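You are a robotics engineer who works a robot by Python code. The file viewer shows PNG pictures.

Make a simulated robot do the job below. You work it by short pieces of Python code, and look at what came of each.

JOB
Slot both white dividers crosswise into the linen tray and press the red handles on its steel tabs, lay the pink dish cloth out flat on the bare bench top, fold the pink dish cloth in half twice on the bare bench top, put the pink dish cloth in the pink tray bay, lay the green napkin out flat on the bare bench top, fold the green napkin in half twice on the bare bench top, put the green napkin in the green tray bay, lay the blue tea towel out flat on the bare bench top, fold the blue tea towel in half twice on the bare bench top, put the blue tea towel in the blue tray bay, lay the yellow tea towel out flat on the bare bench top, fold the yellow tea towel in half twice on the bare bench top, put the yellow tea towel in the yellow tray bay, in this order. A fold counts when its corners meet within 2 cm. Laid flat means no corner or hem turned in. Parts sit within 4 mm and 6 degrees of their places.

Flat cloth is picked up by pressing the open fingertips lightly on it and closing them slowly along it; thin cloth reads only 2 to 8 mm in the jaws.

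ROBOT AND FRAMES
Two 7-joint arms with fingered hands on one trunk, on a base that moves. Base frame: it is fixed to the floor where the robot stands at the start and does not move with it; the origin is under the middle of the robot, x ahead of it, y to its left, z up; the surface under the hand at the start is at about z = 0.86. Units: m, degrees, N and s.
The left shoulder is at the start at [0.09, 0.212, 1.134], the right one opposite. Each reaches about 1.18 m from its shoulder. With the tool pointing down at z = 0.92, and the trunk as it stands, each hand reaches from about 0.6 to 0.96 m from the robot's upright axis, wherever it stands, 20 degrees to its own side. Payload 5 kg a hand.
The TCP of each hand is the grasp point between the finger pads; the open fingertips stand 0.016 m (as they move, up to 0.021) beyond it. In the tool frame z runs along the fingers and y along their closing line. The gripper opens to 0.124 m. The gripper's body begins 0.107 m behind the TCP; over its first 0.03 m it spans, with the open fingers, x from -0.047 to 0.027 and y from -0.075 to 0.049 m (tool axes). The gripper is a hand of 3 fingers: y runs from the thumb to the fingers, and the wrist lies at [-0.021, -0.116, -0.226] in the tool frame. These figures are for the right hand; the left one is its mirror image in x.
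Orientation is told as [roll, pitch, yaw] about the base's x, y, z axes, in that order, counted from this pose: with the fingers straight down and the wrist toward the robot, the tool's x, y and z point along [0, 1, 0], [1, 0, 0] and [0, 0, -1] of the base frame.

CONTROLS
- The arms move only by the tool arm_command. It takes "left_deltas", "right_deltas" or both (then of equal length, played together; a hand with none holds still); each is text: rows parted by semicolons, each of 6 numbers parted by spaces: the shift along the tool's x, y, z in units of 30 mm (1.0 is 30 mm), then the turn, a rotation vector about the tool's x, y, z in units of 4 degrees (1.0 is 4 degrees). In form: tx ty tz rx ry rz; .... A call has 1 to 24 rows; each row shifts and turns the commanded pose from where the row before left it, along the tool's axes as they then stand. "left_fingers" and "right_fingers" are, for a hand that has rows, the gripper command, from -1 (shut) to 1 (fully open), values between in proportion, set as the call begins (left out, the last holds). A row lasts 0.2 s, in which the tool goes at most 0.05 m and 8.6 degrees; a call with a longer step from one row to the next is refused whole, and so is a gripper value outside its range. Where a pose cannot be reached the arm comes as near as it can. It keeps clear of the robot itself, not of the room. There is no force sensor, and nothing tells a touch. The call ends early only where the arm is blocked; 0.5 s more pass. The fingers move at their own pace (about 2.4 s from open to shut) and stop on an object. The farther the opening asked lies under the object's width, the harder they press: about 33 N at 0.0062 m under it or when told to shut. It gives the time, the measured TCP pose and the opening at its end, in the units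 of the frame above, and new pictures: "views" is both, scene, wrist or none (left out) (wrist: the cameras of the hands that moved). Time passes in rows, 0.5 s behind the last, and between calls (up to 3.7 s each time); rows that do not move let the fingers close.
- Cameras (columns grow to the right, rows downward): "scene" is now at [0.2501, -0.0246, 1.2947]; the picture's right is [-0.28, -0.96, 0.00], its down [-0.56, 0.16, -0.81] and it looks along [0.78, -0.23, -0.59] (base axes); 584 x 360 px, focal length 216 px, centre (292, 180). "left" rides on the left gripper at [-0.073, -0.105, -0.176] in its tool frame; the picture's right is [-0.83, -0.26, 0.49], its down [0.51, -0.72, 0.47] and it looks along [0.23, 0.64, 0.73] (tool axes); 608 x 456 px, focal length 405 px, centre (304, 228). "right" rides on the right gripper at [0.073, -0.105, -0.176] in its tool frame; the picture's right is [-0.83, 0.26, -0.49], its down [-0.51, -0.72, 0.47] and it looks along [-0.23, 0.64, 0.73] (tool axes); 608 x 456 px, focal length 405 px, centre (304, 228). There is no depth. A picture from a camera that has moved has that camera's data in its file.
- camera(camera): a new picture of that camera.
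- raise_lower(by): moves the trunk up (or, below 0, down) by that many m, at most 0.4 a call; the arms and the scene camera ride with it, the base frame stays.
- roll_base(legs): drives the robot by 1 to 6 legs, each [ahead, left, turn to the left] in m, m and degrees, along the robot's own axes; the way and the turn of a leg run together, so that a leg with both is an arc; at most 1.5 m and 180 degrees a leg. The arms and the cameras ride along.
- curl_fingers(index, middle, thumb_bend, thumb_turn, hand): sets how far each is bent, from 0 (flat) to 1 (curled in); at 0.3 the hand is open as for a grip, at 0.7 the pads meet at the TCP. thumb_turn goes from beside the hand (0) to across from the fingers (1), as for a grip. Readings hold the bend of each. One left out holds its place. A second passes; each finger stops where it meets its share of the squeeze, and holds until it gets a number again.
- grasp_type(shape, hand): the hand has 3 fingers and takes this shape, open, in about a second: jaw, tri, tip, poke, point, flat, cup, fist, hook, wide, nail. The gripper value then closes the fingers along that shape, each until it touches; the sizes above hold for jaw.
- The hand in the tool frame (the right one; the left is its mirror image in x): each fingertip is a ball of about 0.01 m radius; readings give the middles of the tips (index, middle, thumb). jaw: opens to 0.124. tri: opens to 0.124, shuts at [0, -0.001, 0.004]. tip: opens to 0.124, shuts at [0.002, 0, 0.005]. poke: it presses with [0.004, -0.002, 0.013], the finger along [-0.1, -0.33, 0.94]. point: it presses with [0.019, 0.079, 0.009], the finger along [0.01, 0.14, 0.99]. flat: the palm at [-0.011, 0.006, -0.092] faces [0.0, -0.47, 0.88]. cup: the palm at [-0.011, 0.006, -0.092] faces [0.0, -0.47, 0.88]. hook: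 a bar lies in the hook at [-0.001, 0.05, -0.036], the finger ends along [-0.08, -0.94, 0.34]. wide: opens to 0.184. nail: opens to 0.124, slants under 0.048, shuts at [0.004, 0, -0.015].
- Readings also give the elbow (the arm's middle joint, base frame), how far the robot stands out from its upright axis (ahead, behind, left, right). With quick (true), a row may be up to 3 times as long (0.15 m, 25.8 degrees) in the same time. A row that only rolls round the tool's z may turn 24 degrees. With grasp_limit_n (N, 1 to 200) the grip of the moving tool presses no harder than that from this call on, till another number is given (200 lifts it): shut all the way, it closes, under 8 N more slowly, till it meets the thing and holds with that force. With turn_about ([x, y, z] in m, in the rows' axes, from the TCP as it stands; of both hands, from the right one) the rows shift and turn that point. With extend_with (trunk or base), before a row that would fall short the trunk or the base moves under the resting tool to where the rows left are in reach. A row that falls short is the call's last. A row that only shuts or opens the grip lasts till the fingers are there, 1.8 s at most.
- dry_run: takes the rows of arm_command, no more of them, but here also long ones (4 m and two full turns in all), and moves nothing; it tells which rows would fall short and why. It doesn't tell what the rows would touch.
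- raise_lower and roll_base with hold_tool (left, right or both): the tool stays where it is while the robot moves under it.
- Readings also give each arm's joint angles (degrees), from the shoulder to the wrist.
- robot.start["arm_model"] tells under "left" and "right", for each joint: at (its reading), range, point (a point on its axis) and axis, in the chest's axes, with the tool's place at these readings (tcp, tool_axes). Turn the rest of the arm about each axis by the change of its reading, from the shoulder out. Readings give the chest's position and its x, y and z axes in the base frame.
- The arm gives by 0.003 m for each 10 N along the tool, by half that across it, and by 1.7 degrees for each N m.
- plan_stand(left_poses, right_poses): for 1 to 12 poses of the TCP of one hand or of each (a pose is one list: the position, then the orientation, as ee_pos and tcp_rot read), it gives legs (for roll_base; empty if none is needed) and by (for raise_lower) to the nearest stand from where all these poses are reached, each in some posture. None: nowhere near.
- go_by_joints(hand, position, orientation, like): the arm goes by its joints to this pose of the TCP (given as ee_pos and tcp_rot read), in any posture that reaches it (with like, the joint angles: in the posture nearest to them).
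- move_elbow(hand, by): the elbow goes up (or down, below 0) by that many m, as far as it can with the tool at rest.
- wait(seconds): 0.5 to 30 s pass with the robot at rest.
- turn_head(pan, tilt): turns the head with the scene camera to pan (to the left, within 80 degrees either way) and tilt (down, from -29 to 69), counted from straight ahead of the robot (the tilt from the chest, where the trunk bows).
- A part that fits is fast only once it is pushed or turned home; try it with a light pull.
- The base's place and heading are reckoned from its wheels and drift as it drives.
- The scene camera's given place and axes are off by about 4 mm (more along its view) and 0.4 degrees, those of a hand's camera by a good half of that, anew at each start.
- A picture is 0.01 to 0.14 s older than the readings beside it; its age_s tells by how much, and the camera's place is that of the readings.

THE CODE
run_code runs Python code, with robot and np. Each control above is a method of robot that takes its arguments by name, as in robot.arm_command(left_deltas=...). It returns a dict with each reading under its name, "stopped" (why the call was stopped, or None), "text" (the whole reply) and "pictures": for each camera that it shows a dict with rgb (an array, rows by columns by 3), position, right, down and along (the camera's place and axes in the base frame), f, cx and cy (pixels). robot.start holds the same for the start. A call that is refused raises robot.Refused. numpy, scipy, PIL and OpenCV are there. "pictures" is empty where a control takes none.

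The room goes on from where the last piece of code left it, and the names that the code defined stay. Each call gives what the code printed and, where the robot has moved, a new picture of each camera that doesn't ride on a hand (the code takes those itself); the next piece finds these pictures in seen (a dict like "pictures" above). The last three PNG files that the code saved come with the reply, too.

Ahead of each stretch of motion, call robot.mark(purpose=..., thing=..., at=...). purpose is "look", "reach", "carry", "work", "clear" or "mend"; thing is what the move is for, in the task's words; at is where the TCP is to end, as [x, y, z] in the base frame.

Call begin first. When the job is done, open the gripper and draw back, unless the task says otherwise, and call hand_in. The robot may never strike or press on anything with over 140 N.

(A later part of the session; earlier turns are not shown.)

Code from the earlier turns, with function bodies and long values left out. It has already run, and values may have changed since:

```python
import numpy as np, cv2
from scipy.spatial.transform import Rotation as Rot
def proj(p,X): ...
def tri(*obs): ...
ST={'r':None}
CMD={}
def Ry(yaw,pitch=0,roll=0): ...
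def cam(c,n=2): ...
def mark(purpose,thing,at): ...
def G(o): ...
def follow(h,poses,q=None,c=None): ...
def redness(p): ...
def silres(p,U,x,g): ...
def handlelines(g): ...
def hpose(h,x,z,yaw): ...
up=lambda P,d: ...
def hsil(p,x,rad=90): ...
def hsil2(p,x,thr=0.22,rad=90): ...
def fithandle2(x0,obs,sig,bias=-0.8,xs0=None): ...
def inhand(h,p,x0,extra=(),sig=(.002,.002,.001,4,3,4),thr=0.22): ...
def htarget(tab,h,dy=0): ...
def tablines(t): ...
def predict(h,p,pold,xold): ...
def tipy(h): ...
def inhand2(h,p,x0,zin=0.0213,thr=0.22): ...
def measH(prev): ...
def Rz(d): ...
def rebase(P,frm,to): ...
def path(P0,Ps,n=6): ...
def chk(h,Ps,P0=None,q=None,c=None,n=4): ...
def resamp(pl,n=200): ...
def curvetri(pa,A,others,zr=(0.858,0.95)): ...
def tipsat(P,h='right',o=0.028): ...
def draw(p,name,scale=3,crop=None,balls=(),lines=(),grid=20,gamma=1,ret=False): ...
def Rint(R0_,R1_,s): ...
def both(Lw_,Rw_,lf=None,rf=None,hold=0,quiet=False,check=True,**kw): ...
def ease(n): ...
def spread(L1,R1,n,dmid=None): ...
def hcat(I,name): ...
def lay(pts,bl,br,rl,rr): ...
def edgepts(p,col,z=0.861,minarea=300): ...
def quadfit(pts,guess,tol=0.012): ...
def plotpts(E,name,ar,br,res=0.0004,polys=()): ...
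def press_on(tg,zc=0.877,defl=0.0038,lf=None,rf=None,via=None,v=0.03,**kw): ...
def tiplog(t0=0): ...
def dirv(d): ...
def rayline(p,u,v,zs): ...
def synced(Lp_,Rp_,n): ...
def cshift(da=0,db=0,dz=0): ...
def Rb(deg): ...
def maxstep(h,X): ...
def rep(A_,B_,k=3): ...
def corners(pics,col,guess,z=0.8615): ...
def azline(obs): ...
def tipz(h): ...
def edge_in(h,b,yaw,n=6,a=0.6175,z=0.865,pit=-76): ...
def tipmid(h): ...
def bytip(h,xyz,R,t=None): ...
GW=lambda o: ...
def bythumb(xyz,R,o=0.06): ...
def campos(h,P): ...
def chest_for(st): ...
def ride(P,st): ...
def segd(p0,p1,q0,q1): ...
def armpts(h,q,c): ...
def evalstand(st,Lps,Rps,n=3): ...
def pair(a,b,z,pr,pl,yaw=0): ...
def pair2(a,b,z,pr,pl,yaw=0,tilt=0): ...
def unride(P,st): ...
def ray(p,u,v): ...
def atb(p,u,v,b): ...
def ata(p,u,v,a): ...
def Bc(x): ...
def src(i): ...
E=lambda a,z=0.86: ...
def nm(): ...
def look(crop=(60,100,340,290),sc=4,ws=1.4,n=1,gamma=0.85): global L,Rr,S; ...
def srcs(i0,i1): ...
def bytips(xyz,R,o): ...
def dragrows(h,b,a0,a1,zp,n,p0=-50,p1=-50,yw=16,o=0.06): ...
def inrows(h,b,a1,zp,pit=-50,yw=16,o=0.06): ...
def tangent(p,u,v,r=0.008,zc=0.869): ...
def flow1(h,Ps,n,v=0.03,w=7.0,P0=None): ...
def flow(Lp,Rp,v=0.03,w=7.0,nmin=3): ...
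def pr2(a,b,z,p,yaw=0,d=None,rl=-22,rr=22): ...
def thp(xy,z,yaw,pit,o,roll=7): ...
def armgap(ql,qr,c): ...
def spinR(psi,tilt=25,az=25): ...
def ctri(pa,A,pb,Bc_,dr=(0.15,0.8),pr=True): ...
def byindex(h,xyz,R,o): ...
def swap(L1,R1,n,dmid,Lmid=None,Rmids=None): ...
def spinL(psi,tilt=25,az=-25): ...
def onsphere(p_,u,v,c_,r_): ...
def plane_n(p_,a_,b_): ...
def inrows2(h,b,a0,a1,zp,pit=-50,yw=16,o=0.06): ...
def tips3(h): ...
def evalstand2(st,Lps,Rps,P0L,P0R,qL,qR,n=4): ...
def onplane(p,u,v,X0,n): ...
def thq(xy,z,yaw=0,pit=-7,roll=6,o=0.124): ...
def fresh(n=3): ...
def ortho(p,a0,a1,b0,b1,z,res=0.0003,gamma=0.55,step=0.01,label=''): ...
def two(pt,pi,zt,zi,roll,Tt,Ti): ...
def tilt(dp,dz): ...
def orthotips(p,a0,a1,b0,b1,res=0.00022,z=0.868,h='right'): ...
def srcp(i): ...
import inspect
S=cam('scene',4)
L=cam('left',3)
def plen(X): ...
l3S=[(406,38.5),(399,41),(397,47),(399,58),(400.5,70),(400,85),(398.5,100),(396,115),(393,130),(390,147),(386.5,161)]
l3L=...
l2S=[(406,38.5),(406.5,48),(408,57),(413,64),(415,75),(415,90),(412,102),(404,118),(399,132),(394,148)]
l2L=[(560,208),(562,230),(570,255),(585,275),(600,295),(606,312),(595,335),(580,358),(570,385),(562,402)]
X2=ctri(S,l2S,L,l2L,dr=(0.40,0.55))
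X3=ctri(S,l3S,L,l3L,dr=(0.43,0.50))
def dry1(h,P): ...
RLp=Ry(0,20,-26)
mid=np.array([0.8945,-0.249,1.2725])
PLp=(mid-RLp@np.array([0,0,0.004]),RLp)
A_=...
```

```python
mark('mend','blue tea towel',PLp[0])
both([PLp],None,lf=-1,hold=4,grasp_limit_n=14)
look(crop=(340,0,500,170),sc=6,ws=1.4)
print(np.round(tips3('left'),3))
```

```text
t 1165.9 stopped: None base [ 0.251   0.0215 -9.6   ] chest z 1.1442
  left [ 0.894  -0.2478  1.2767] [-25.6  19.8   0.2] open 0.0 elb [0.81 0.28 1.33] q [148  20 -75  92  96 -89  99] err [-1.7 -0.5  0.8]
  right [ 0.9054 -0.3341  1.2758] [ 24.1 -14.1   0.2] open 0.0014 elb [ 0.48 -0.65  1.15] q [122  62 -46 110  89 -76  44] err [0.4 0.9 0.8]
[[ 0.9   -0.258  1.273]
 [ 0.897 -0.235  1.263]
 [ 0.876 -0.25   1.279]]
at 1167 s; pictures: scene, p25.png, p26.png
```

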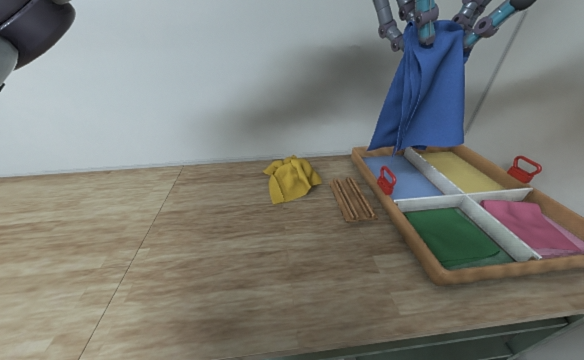

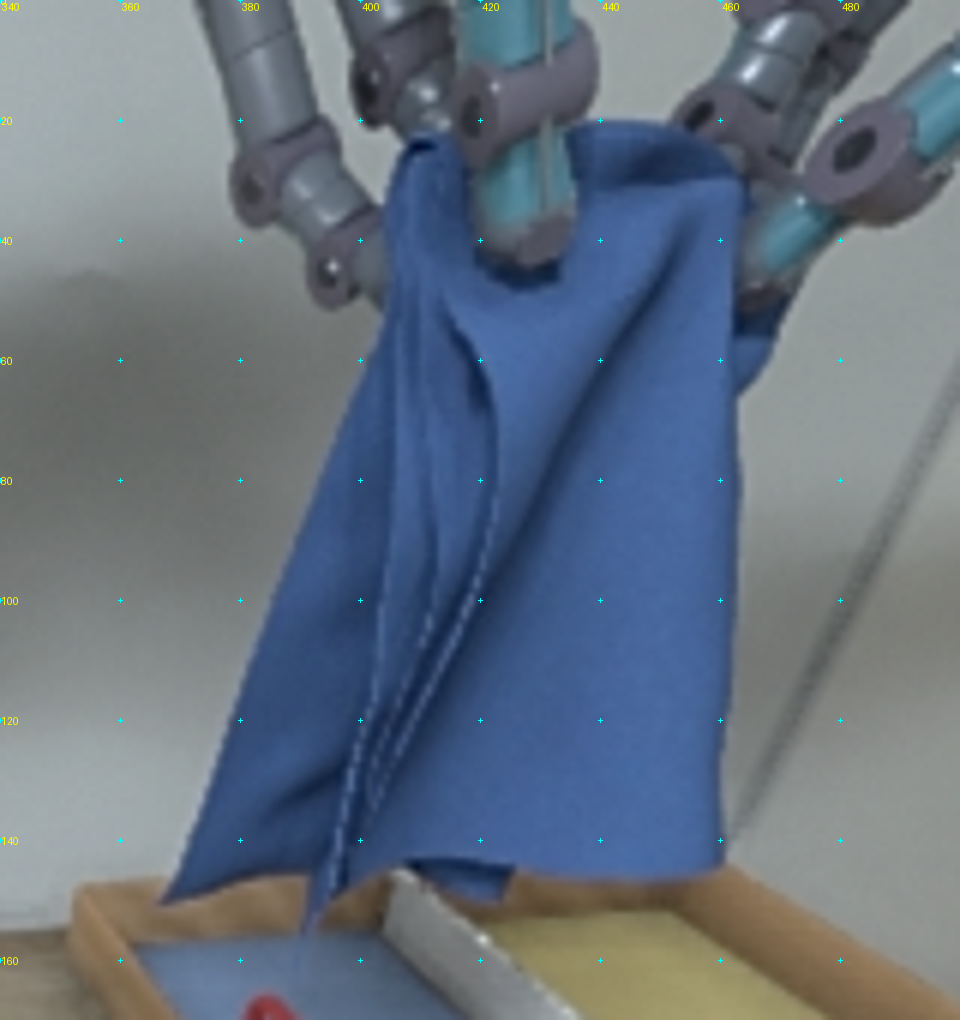

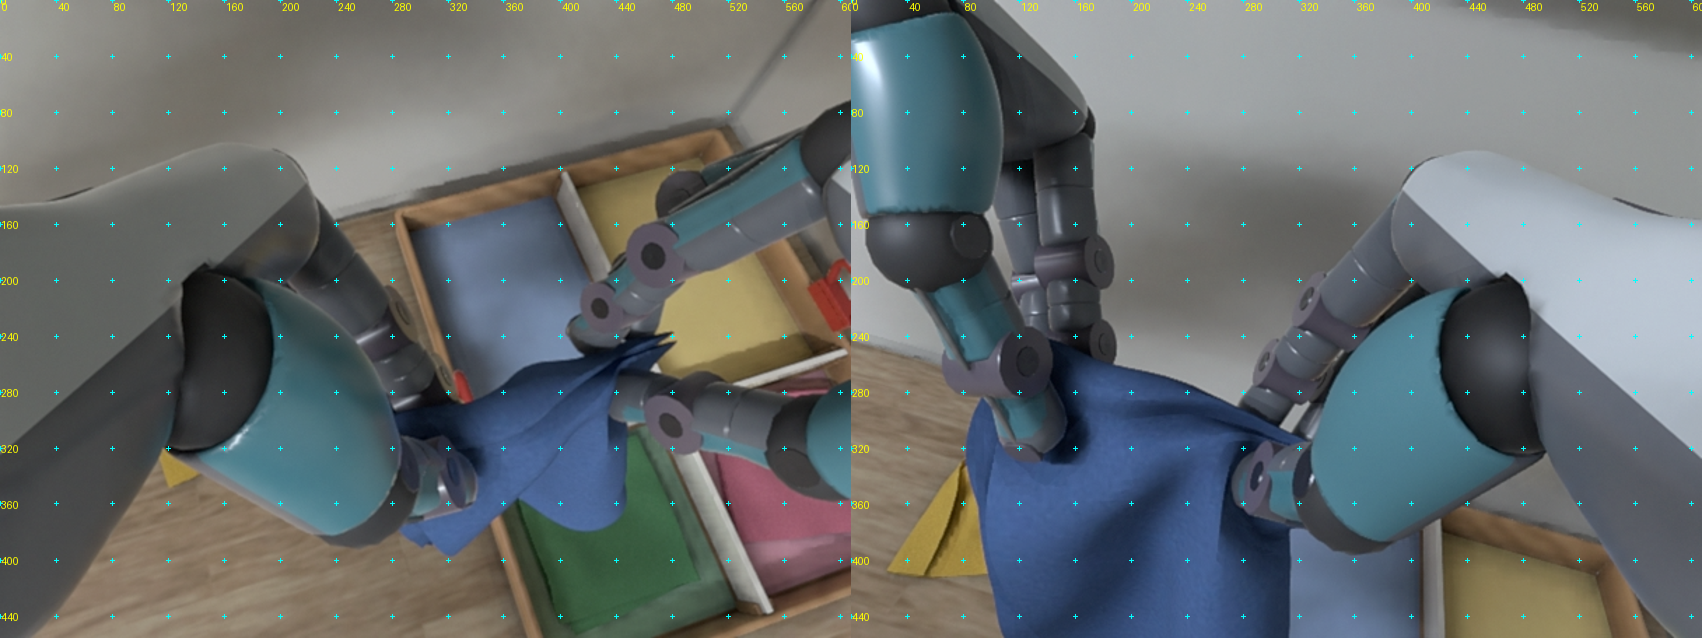

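```python
RL2=Ry(0,2,-26); PL2=(mid-RL2@np.array([0,0,0.004]),RL2)
mark('mend','blue tea towel',PL2[0])
A_,_=flow([PL2],None,v=0.02,w=4)
both(A_,[CMD['right']]*len(A_),rf=G(0.07),hold=3)
look(crop=(340,0,510,180),sc=6,ws=1.4)
print(np.round(tips3('left'),3)); print(np.round(tips3('right'),3))
```

```text
t 1169.2 stopped: None base [ 0.251   0.0215 -9.6   ] chest z 1.1433
  left [ 0.8928 -0.2463  1.2763] [-26.1   2.1   0. ] open 0.0 elb [0.8  0.3  1.34] q [151  22 -78 102  82 -85 102] err [-1.9  0.9  0.2]
  right [ 0.9056 -0.3343  1.2758] [ 24.3 -14.2   0.1] open 0.0697 elb [ 0.47 -0.65  1.15] q [122  62 -46 110  89 -76  44] err [0.6 0.7 0.8]
[[ 0.898 -0.256  1.275]
 [ 0.899 -0.236  1.264]
 [ 0.877 -0.249  1.272]]
[[ 0.949 -0.324  1.286]
 [ 0.952 -0.346  1.276]
 [ 0.861 -0.332  1.261]]
at 1171 s; pictures: scene, p27.png, p28.png
```

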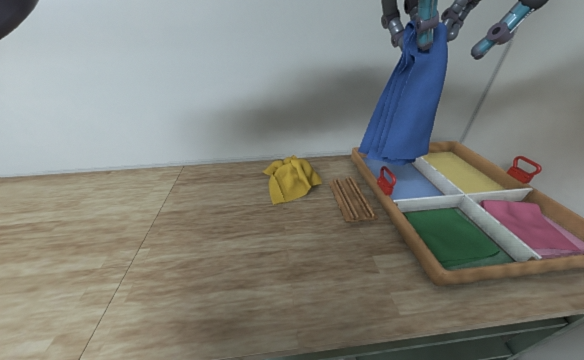

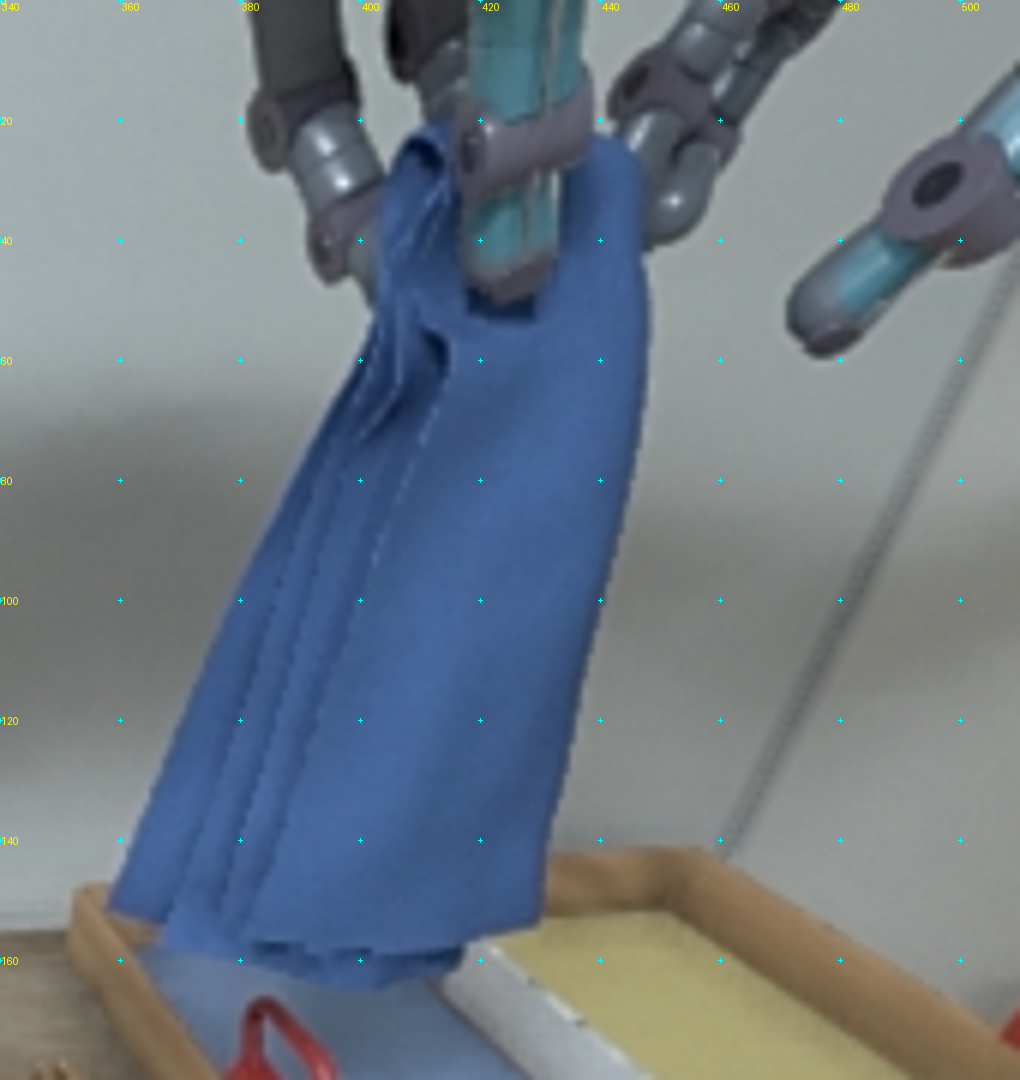

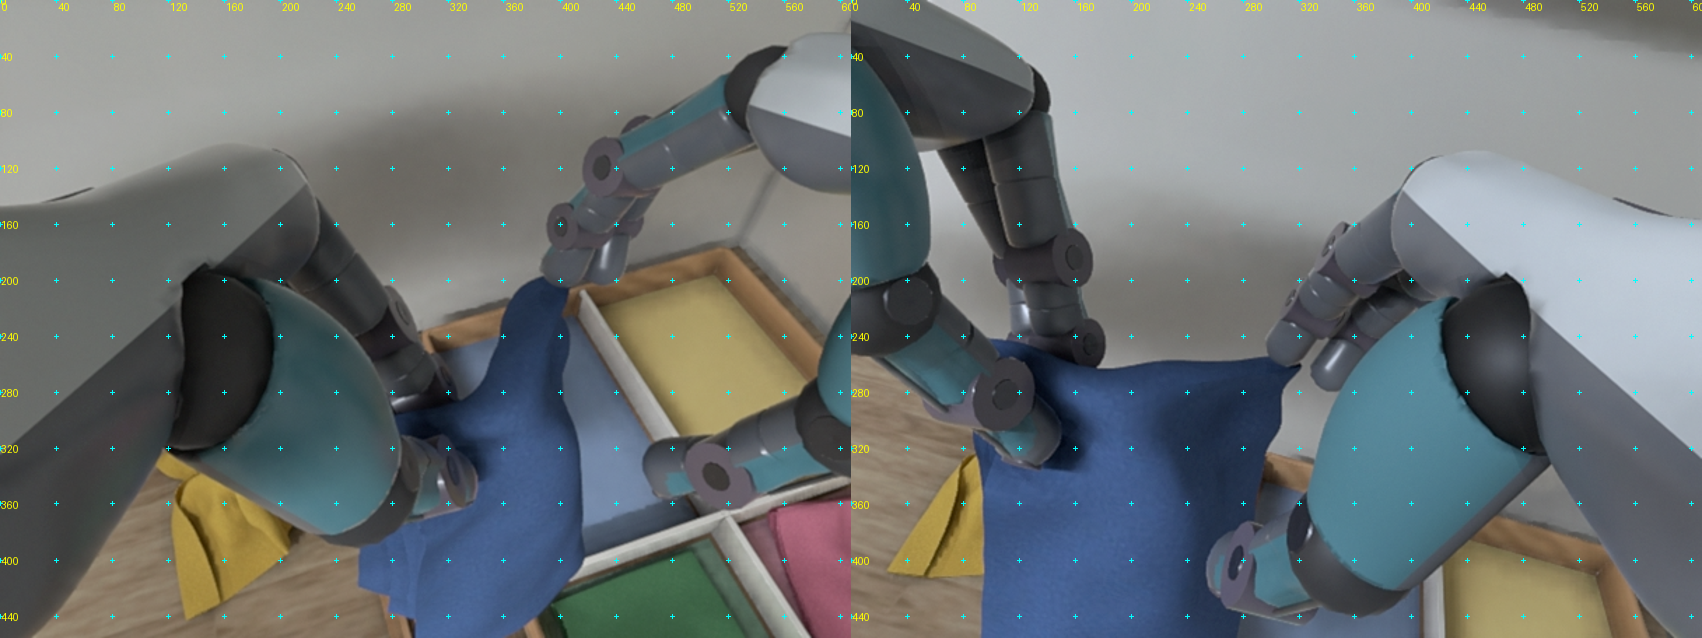

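```python
S=cam('scene',3); L=cam('left',2); Rr=cam('right',2)
hcat([draw(L,None,scale=3,crop=(240,150,500,456),gamma=0.7,grid=20,ret=True),draw(Rr,None,scale=3,crop=(80,200,380,456),gamma=0.7,grid=20,ret=True)],nm())
draw(S,nm(),scale=7,crop=(350,10,490,170),gamma=0.7,grid=10)
print(S['position'],L['position'],Rr['position'])
```

```text
[ 0.5033 -0.0108  1.2969] [ 0.7973 -0.2346  1.4674] [ 0.7577 -0.3389  1.4343]
at 1171 s; pictures: p29.png, p30.png
```

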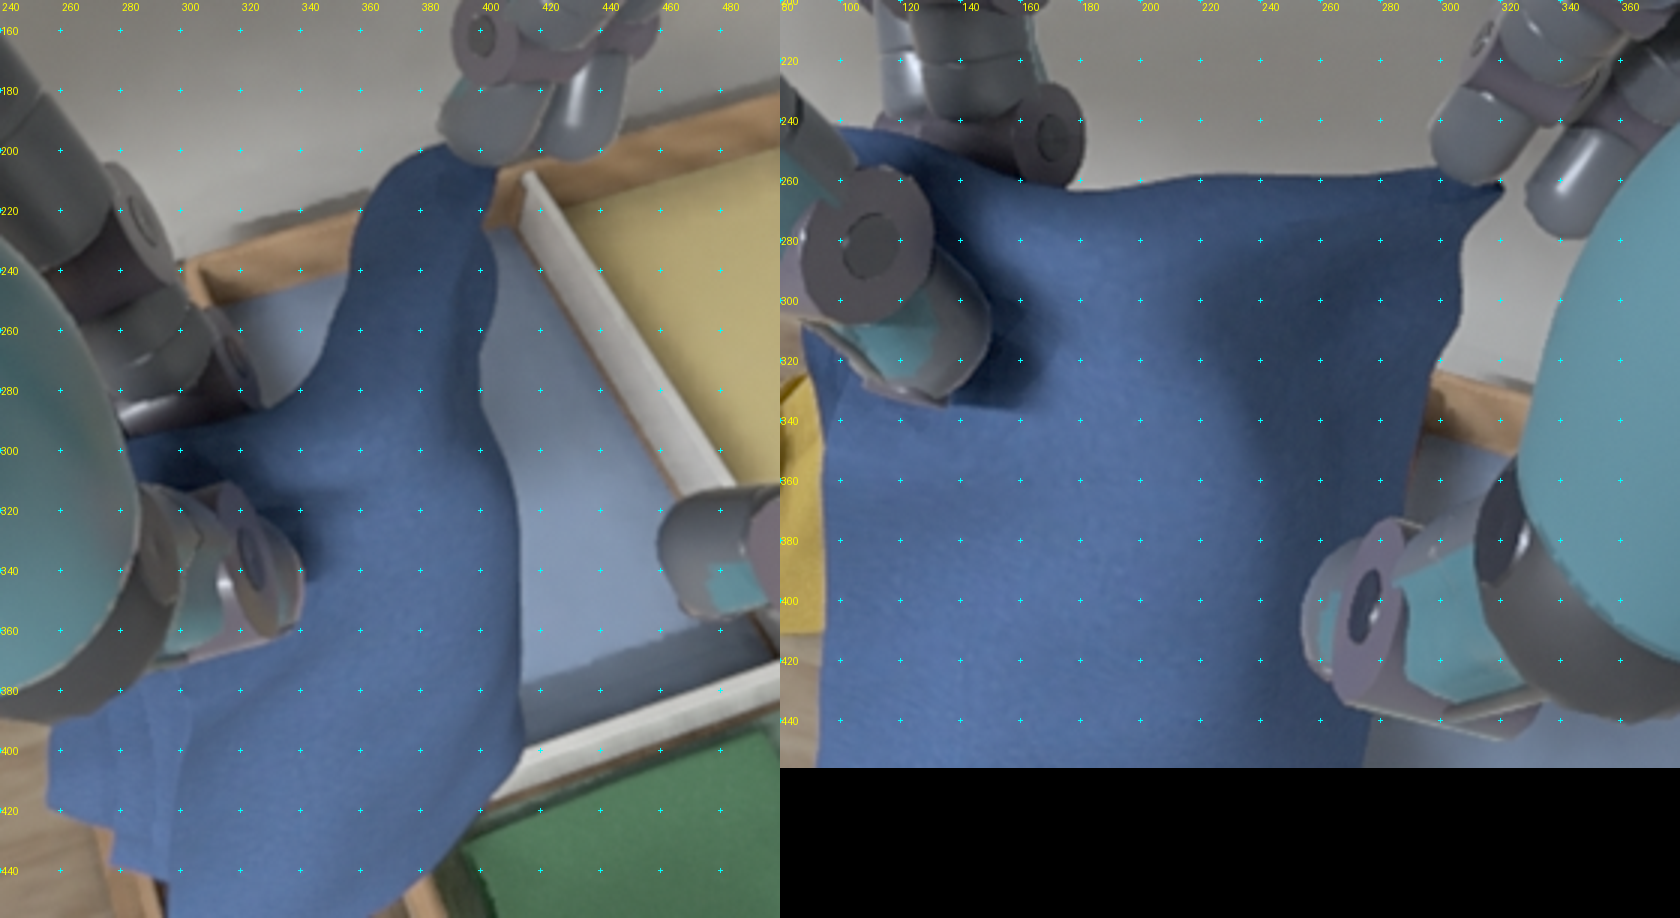

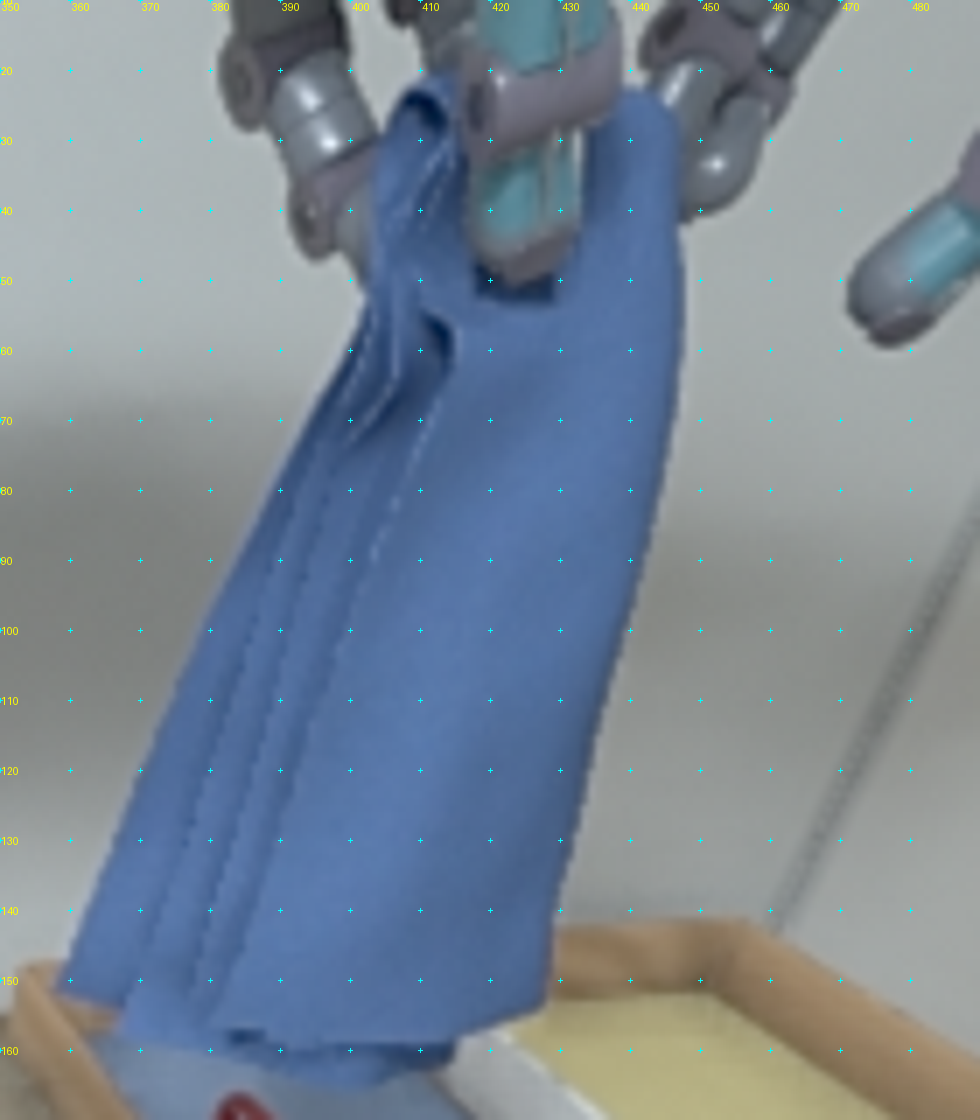

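```python
print('tip',tri((L,405,207),(Rr,321,262)))
print('top'); T_=ctri(Rr,[(180,263),(200,261),(220,258),(250,258),(275,257),(298,255)],L,[(300,291),(330,285),(342,276),(350,258),(356,243),(357,228),(364,211),(376,201),(388,197)],dr=(0.15,0.4))
print('edge'); E_=ctri(Rr,[(312,272),(307,282),(307,303),(299,320),(293,345),(288,370),(277,430),(274,455)],L,[(405,207),(402,224),(406,240),(403,258),(399,270),(400,286),(410,308),(413,330),(413,370),(415,400)],dr=(0.15,0.5))
for nm_,s_,l_ in (('l4',(358,151.5),(256,419)),('l3',(367,157.5),(276,438))): print(nm_,tri((S,)+s_,(L,)+l_))
for X in ([0.95,-0.32,1.28],): print(proj(S,np.array(X)))
```

```text
tip (array([ 0.9508, -0.3304,  1.271 ]), [array([ 1.4, -4.5]), array([-3.3,  3.4])])
top
(180, 263) [ 0.897 -0.266  1.293] 0.2
(200, 261) [ 0.904 -0.273  1.291] 0.6
(220, 258) [ 0.913 -0.281  1.289] 0.5
(250, 258) [ 0.935 -0.291  1.275] 0.2
(275, 257) [ 0.955 -0.302  1.264] 0.3
(298, 255) [ 0.964 -0.316  1.264] 0.1
edge
(312, 272) [ 0.947 -0.328  1.267] 0.3
(307, 282) [ 0.945 -0.327  1.26 ] 0.5
(307, 303) [ 0.943 -0.33   1.244] 0.3
(299, 320) [ 0.938 -0.328  1.233] 0.3
(293, 345) [ 0.938 -0.328  1.206] 0.4
(288, 370) [ 0.929 -0.329  1.192] 0.2
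(277, 430) [ 0.907 -0.333  1.152] 0.1
(274, 455) [ 0.903 -0.335  1.124] 0.5
l4 (array([ 0.907 , -0.1903,  1.068 ]), [array([-0.2, -0.1]), array([0.5, 0.1])])
l3 (array([ 0.8875, -0.2042,  1.0632]), [array([-0.1, -0. ]), array([0.3, 0.1])])
[439.7103  32.4431]
at 1171 s; pictures: none, as the robot has not moved
```

```python
RL3=Ry(0,0,-2); PL3=(mid-RL3@np.array([0,0,0.004]),RL3)
RR3=Ry(0,0,44); PR3=(np.array([0.893,-0.385,1.255]),RR3)
A_,B_=flow([PL3],[(np.array([0.905,-0.365,1.278]),Ry(0,-9,31)),PR3],v=0.02,w=4.5)
print(len(A_))
print(ST['r'].keys())
```

```text
8
dict_keys(['stopped', 'text', 'clock', 'left_ee_pos', 'left_tcp_rot', 'left_opening', 'left_shape', 'left_bend', 'left_fingertips', 'left_joint angles', 'left_elbow', 'right_ee_pos', 'right_tcp_rot', 'right_opening', 'right_shape', 'right_bend', 'right_fingertips', 'right_joint angles', 'right_elbow', "left joints allow a turn about the tool's z of", "right joints allow a turn about the tool's z of", 'trunk travel left (down, up)', 'robot x, y, heading', 'stands out', 'chest position', 'chest axes', 'head pan, tilt', 'pictures'])
at 1171 s; pictures: none, as the robot has not moved
```

```python
F_=follow('right',B_)
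print([np.round(x[2],2).tolist() for x in F_[::2]],[round(float(x[1]),3) for x in F_], np.round(F_[-1][0]))
if min(x[2][1] for x in F_)>-0.70:
    mark('mend','blue tea towel',PR3[0])
    both(A_,B_,rf=G(0.062),hold=2)
    look(crop=(340,0,510,190),sc=5.5,ws=1.4)
    print(np.round(tips3('left'),3)); print(np.round(tips3('right'),3))
```

```text
[[0.47, -0.65, 1.15], [0.47, -0.65, 1.14], [0.46, -0.65, 1.14], [0.45, -0.66, 1.13]] [0.0, 0.0, 0.0, 0.0, 0.0, 0.0, 0.0, 0.0] [115.  66. -43.  99. 109. -76.  42.]
t 1173.1 stopped: None base [ 0.251   0.0216 -9.6   ] chest z 1.1456
  left [ 0.8937 -0.2482  1.2766] [-1.9  0.   0.2] open 0.0 elb [0.78 0.21 1.4 ] q [ 157   12  -84   91   86 -100   88] err [-0.8  0.7  0.1]
  right [ 0.8955 -0.3831  1.2543] [43.9  0.1 -0.2] open 0.0613 elb [ 0.45 -0.66  1.13] q [114  66 -43  99 109 -76  43] err [ 2.5  1.9 -0.7]
[[ 0.899 -0.256  1.272]
 [ 0.901 -0.234  1.27 ]
 [ 0.878 -0.249  1.271]]
[[ 0.937 -0.374  1.256]
 [ 0.936 -0.391  1.24 ]
 [ 0.854 -0.38   1.252]]
at 1174 s; pictures: scene, p31.png, p32.png
```

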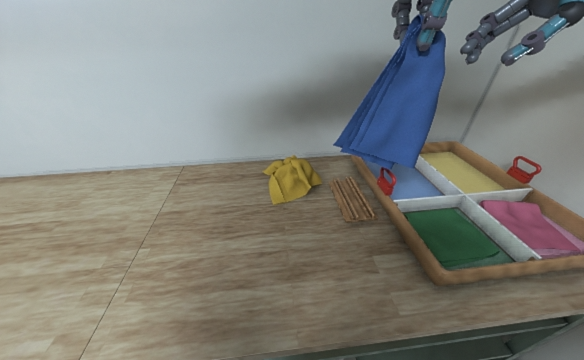

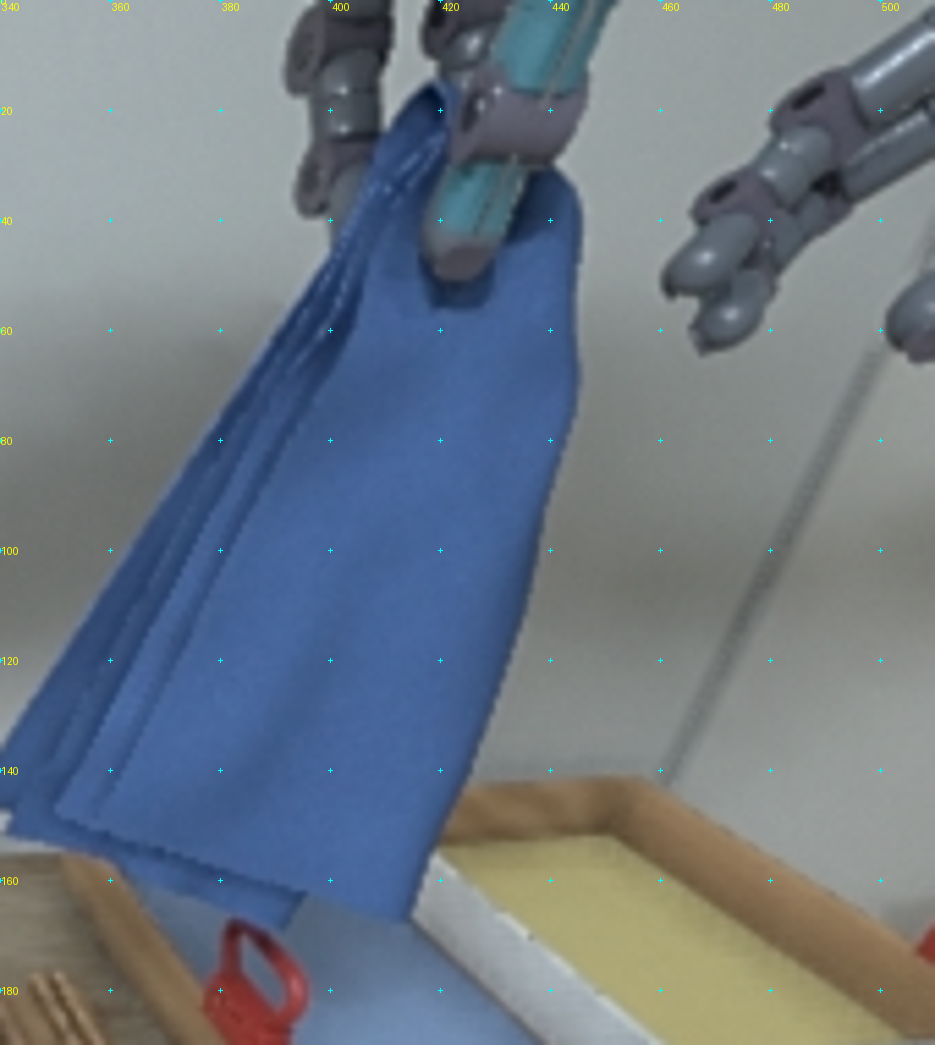

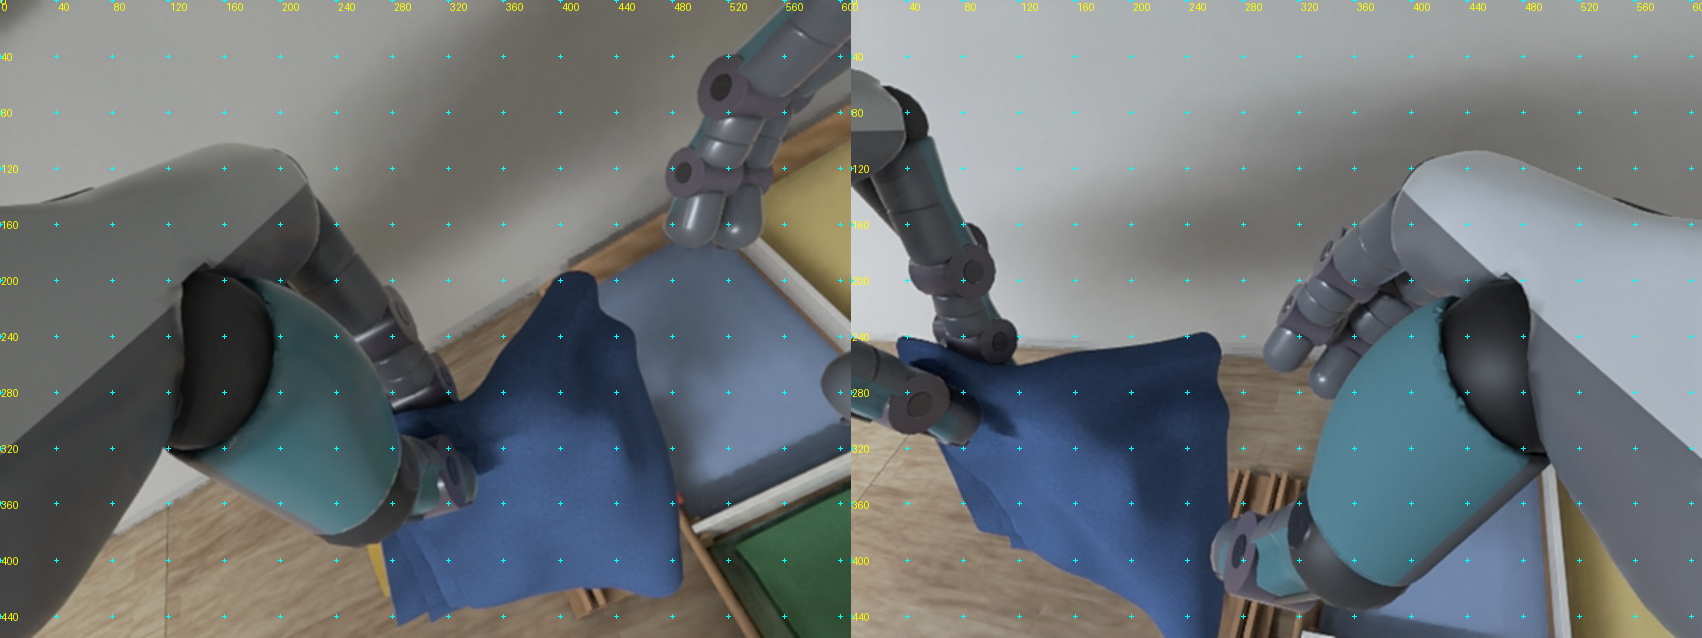

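```python
S=cam('scene',3); L=cam('left',2); Rr=cam('right',2)
hcat([draw(L,None,scale=3,crop=(250,170,510,456),gamma=0.7,grid=20,ret=True),draw(Rr,None,scale=3,crop=(20,200,320,456),gamma=0.7,grid=20,ret=True)],nm())
draw(S,nm(),scale=7,crop=(325,10,465,175),gamma=0.7,grid=10)
print(S['position'],L['position'],Rr['position'])
print('tip',tri((L,415,194),(Rr,256,238)))
print('top'); T_=ctri(Rr,[(120,260),(150,253),(180,250),(210,245),(240,238),(255,237)],L,[(300,291),(335,286),(350,272),(362,250),(380,225),(400,196),(412,192),(424,198)],dr=(0.15,0.4))
print('edge'); E_=ctri(Rr,[(264,248),(263,270),(269,290),(269,320),(271,350),(266,400),(265,450)],L,[(424,198),(428,220),(440,228),(452,240),(456,270),(468,300),(480,345),(486,400),(486,418)],dr=(0.15,0.5))
```

```text
[ 0.5031 -0.0107  1.2974] [ 0.7918 -0.3131  1.4533] [ 0.7896 -0.4521  1.4313]
tip (array([ 0.9508, -0.3293,  1.246 ]), [array([-0.3, -0.6]), array([-0.1,  0.6])])
top
(120, 260) [ 0.898 -0.274  1.282] 0.2
(150, 253) [ 0.909 -0.285  1.276] 0.3
(180, 250) [ 0.924 -0.291  1.262] 0.4
(210, 245) [ 0.939 -0.302  1.251] 0.2
(240, 238) [ 0.954 -0.315  1.243] 0.2
(255, 237) [ 0.964 -0.319  1.233] 0.3
edge
(264, 248) [ 0.95  -0.333  1.238] 0.6
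(263, 270) [ 0.943 -0.33   1.222] 0.2
(269, 290) [ 0.933 -0.335  1.212] 0.3
(269, 320) [ 0.924 -0.33   1.187] 0.6
(271, 350) [ 0.913 -0.327  1.161] 0.3
(266, 400) [ 0.89  -0.319  1.121] 0.6
(265, 450) [ 0.87  -0.302  1.049] 0.3
at 1174 s; pictures: p33.png, p34.png
```

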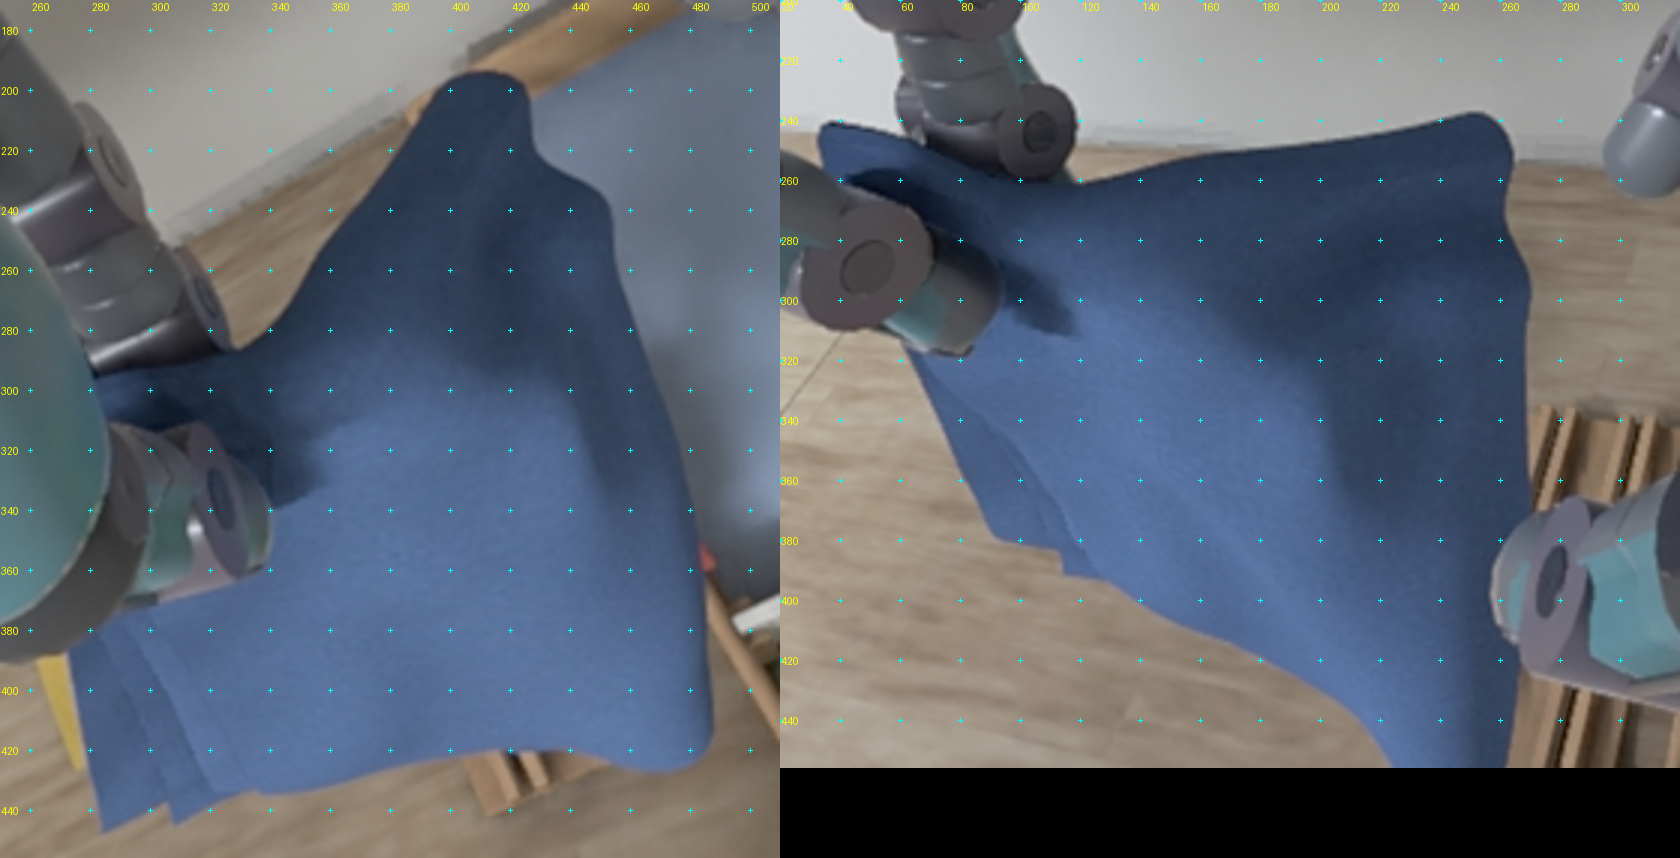

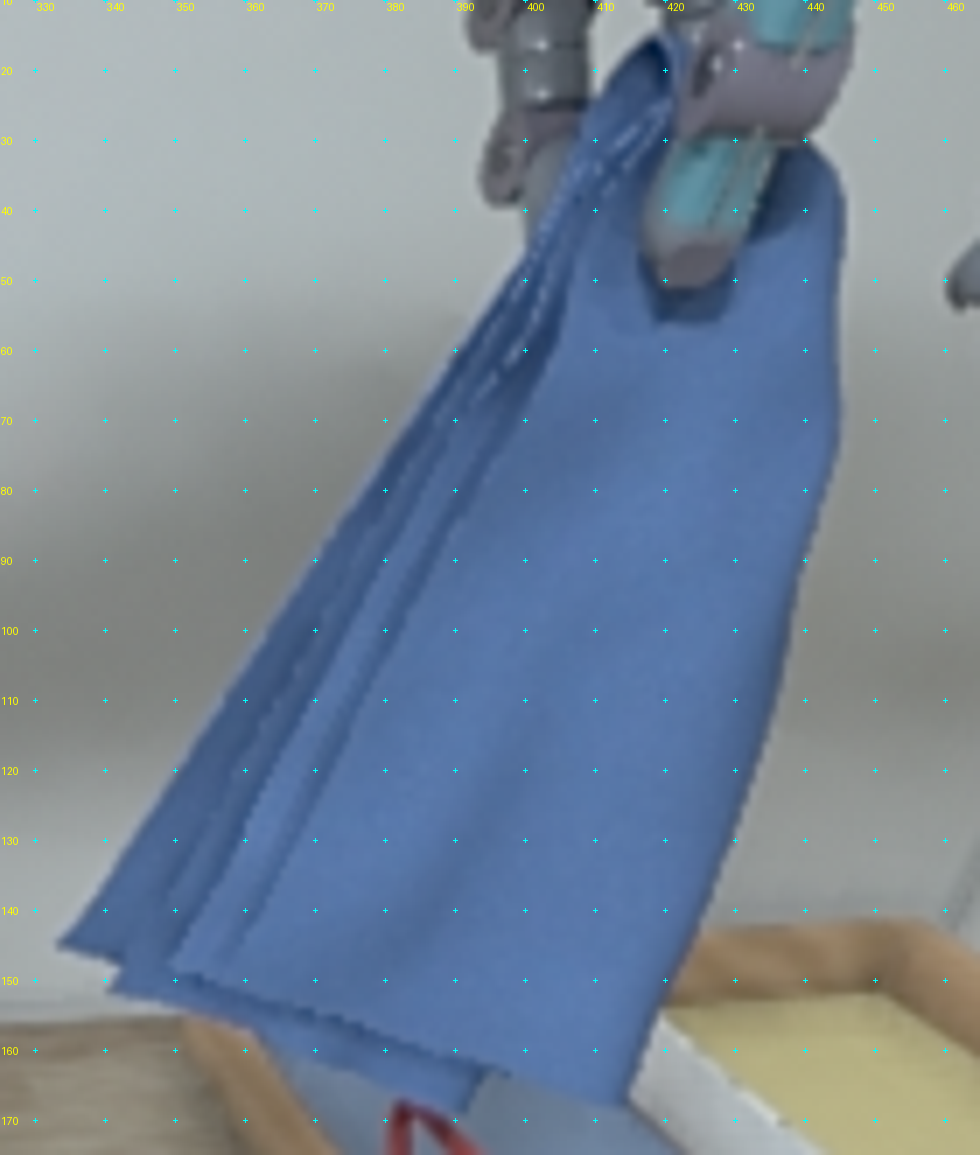

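```python
C4={}
for k,s_,l_,r_ in (('l4',(333,145),(284,447),(92,379)),('l3',(340,151.5),(308,445),(114,391)),('l2',(349.5,148),(322,434),None),('l1',(356,150),(337,434),None)):
    obs=[(S,)+s_,(L,)+l_]+([(Rr,)+r_] if r_ else [])
    X,e=tri(*obs); C4[k]=X; print(k,np.round(X,3),np.round(e,1).tolist(), 'dist from pinch',round(float(np.linalg.norm(X-np.array([0.889,-0.249,1.271]))),3))
print(tri((S,413,167.5),(L,478,424)))
```

```text
l4 [ 0.885 -0.126  1.099] [[-0.1, -0.4], [-0.6, 2.1], [1.9, -0.5]] dist from pinch 0.211
l3 [ 0.883 -0.143  1.084] [[0.3, 0.2], [-0.3, 1.1], [0.5, -1.1]] dist from pinch 0.216
l2 [ 0.886 -0.162  1.089] [[-0.0, -0.0], [0.1, 0.0]] dist from pinch 0.201
l1 [ 0.882 -0.174  1.086] [[-0.1, -0.1], [0.2, 0.0]] dist from pinch 0.199
(array([ 0.8513, -0.287 ,  1.0567]), [array([-0.8, -0.4]), array([2. , 0.8])])
at 1174 s; pictures: none, as the robot has not moved
```

```python
Pq=np.array([0.889,-0.249,1.271]); uq=np.array([0,-np.cos(np.radians(24)),-np.sin(np.radians(24))])
def attip(x,R): return (np.array(x,float)-R@np.array([0,0,0.004]),R)
W1=attip([0.940,-0.368,1.252],Ry(8,0,44)); W2=attip([0.936,-0.316,1.237],Ry(15,0,44))
W3=attip([0.913,-0.329,1.234],Ry(9,0,44)); W4=attip(Pq+0.095*uq,Ry(0,0,44))
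_,B_=flow(None,[W1,W2],v=0.022,w=5)
F_=follow('right',B_); print(len(B_),[np.round(x[2],2).tolist() for x in F_[::2]],max(x[1] for x in F_))
mark('mend','blue tea towel',W4[0])
both(None,B_,rf=G(0.08))
look(crop=(325,0,510,190),sc=5,ws=1.4)
print(np.round(tips3('right'),3))
```

```text
7 [[0.46, -0.65, 1.12], [0.51, -0.64, 1.12], [0.53, -0.62, 1.12], [0.54, -0.62, 1.11]] 0.00015128080870764477
t 1175.6 stopped: None base [ 0.251   0.0215 -9.6   ] chest z 1.143
  left [ 0.8938 -0.2487  1.2772] [-1.9  0.   0.2] open 0.0 elb [0.77 0.21 1.4 ] q [158  12 -85  91  86 -99  88] err [-0.7  0.1  0.7]
  right [ 0.9367 -0.3182  1.2354] [43.9  0.3 14.9] open 0.0809 elb [ 0.54 -0.62  1.11] q [115  54 -44  92 112 -80  32] err [-0.   0.5 -4.5]
[[ 0.983 -0.295  1.238]
 [ 0.988 -0.314  1.22 ]
 [ 0.887 -0.329  1.233]]
at 1176 s; pictures: scene, p35.png, p36.png
```

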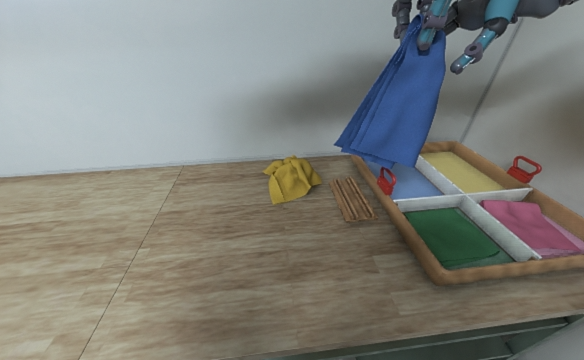

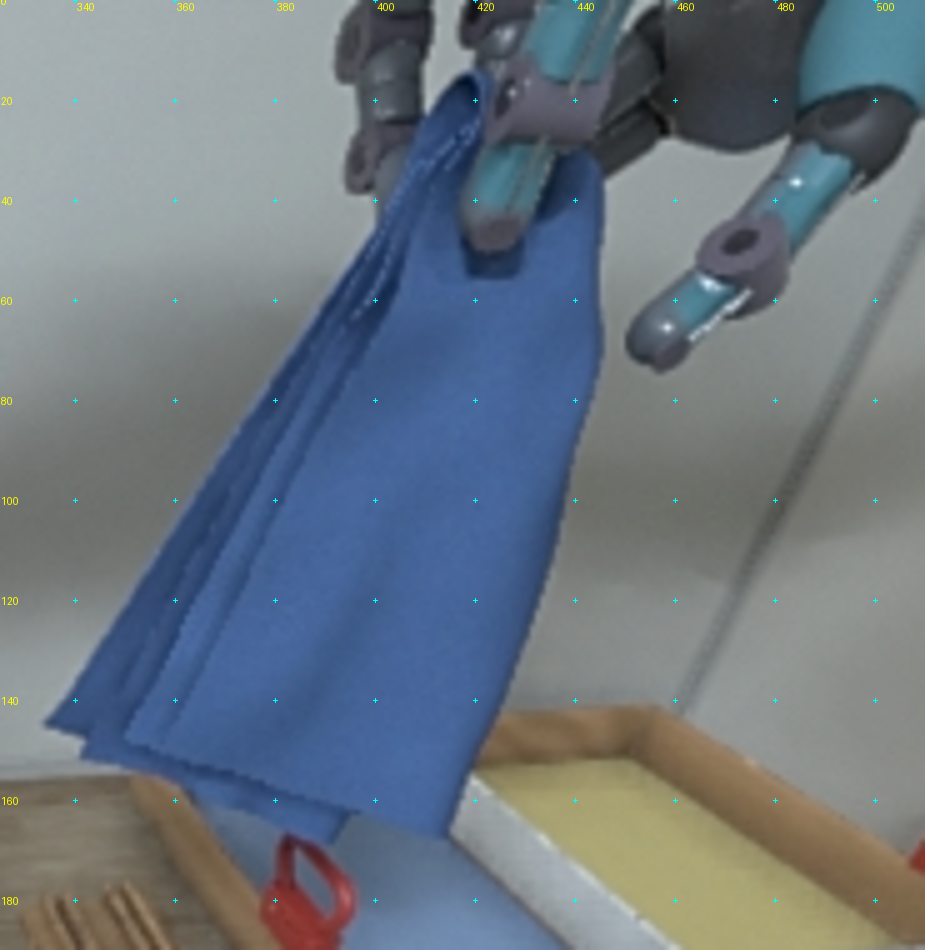

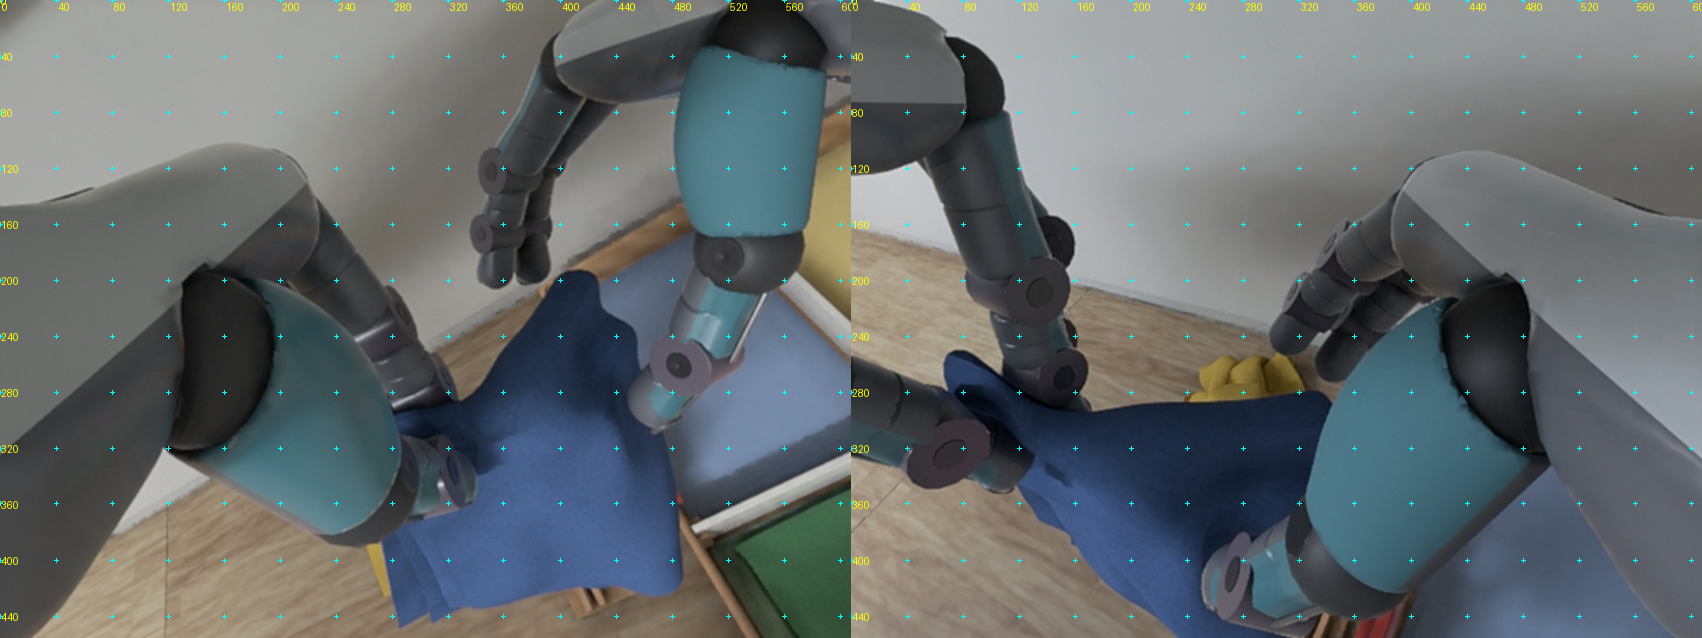

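```python
_,B_=flow(None,[W3,W4],v=0.009,w=3)
print(len(B_))
both(None,B_,rf=G(0.026),hold=1)
look(crop=(325,0,510,190),sc=5,ws=1.4)
print(np.round(tips3('right'),3))
```

```text
8
t 1178.0 stopped: None base [ 0.251   0.0215 -9.6   ] chest z 1.1428
  left [ 0.8939 -0.2487  1.2771] [-1.9  0.   0.2] open 0.0 elb [0.77 0.21 1.4 ] q [158  12 -85  91  86 -99  88] err [-0.6  0.2  0.6]
  right [ 0.89   -0.3384  1.2346] [44.   0.2  0. ] open 0.0255 elb [ 0.45 -0.66  1.12] q [114  66 -44 105 107 -72  48] err [ 1.   0.2 -0.6]
[[ 0.912 -0.329  1.237]
 [ 0.913 -0.346  1.221]
 [ 0.866 -0.336  1.232]]
at 1179 s; pictures: scene, p37.png, p38.png
```

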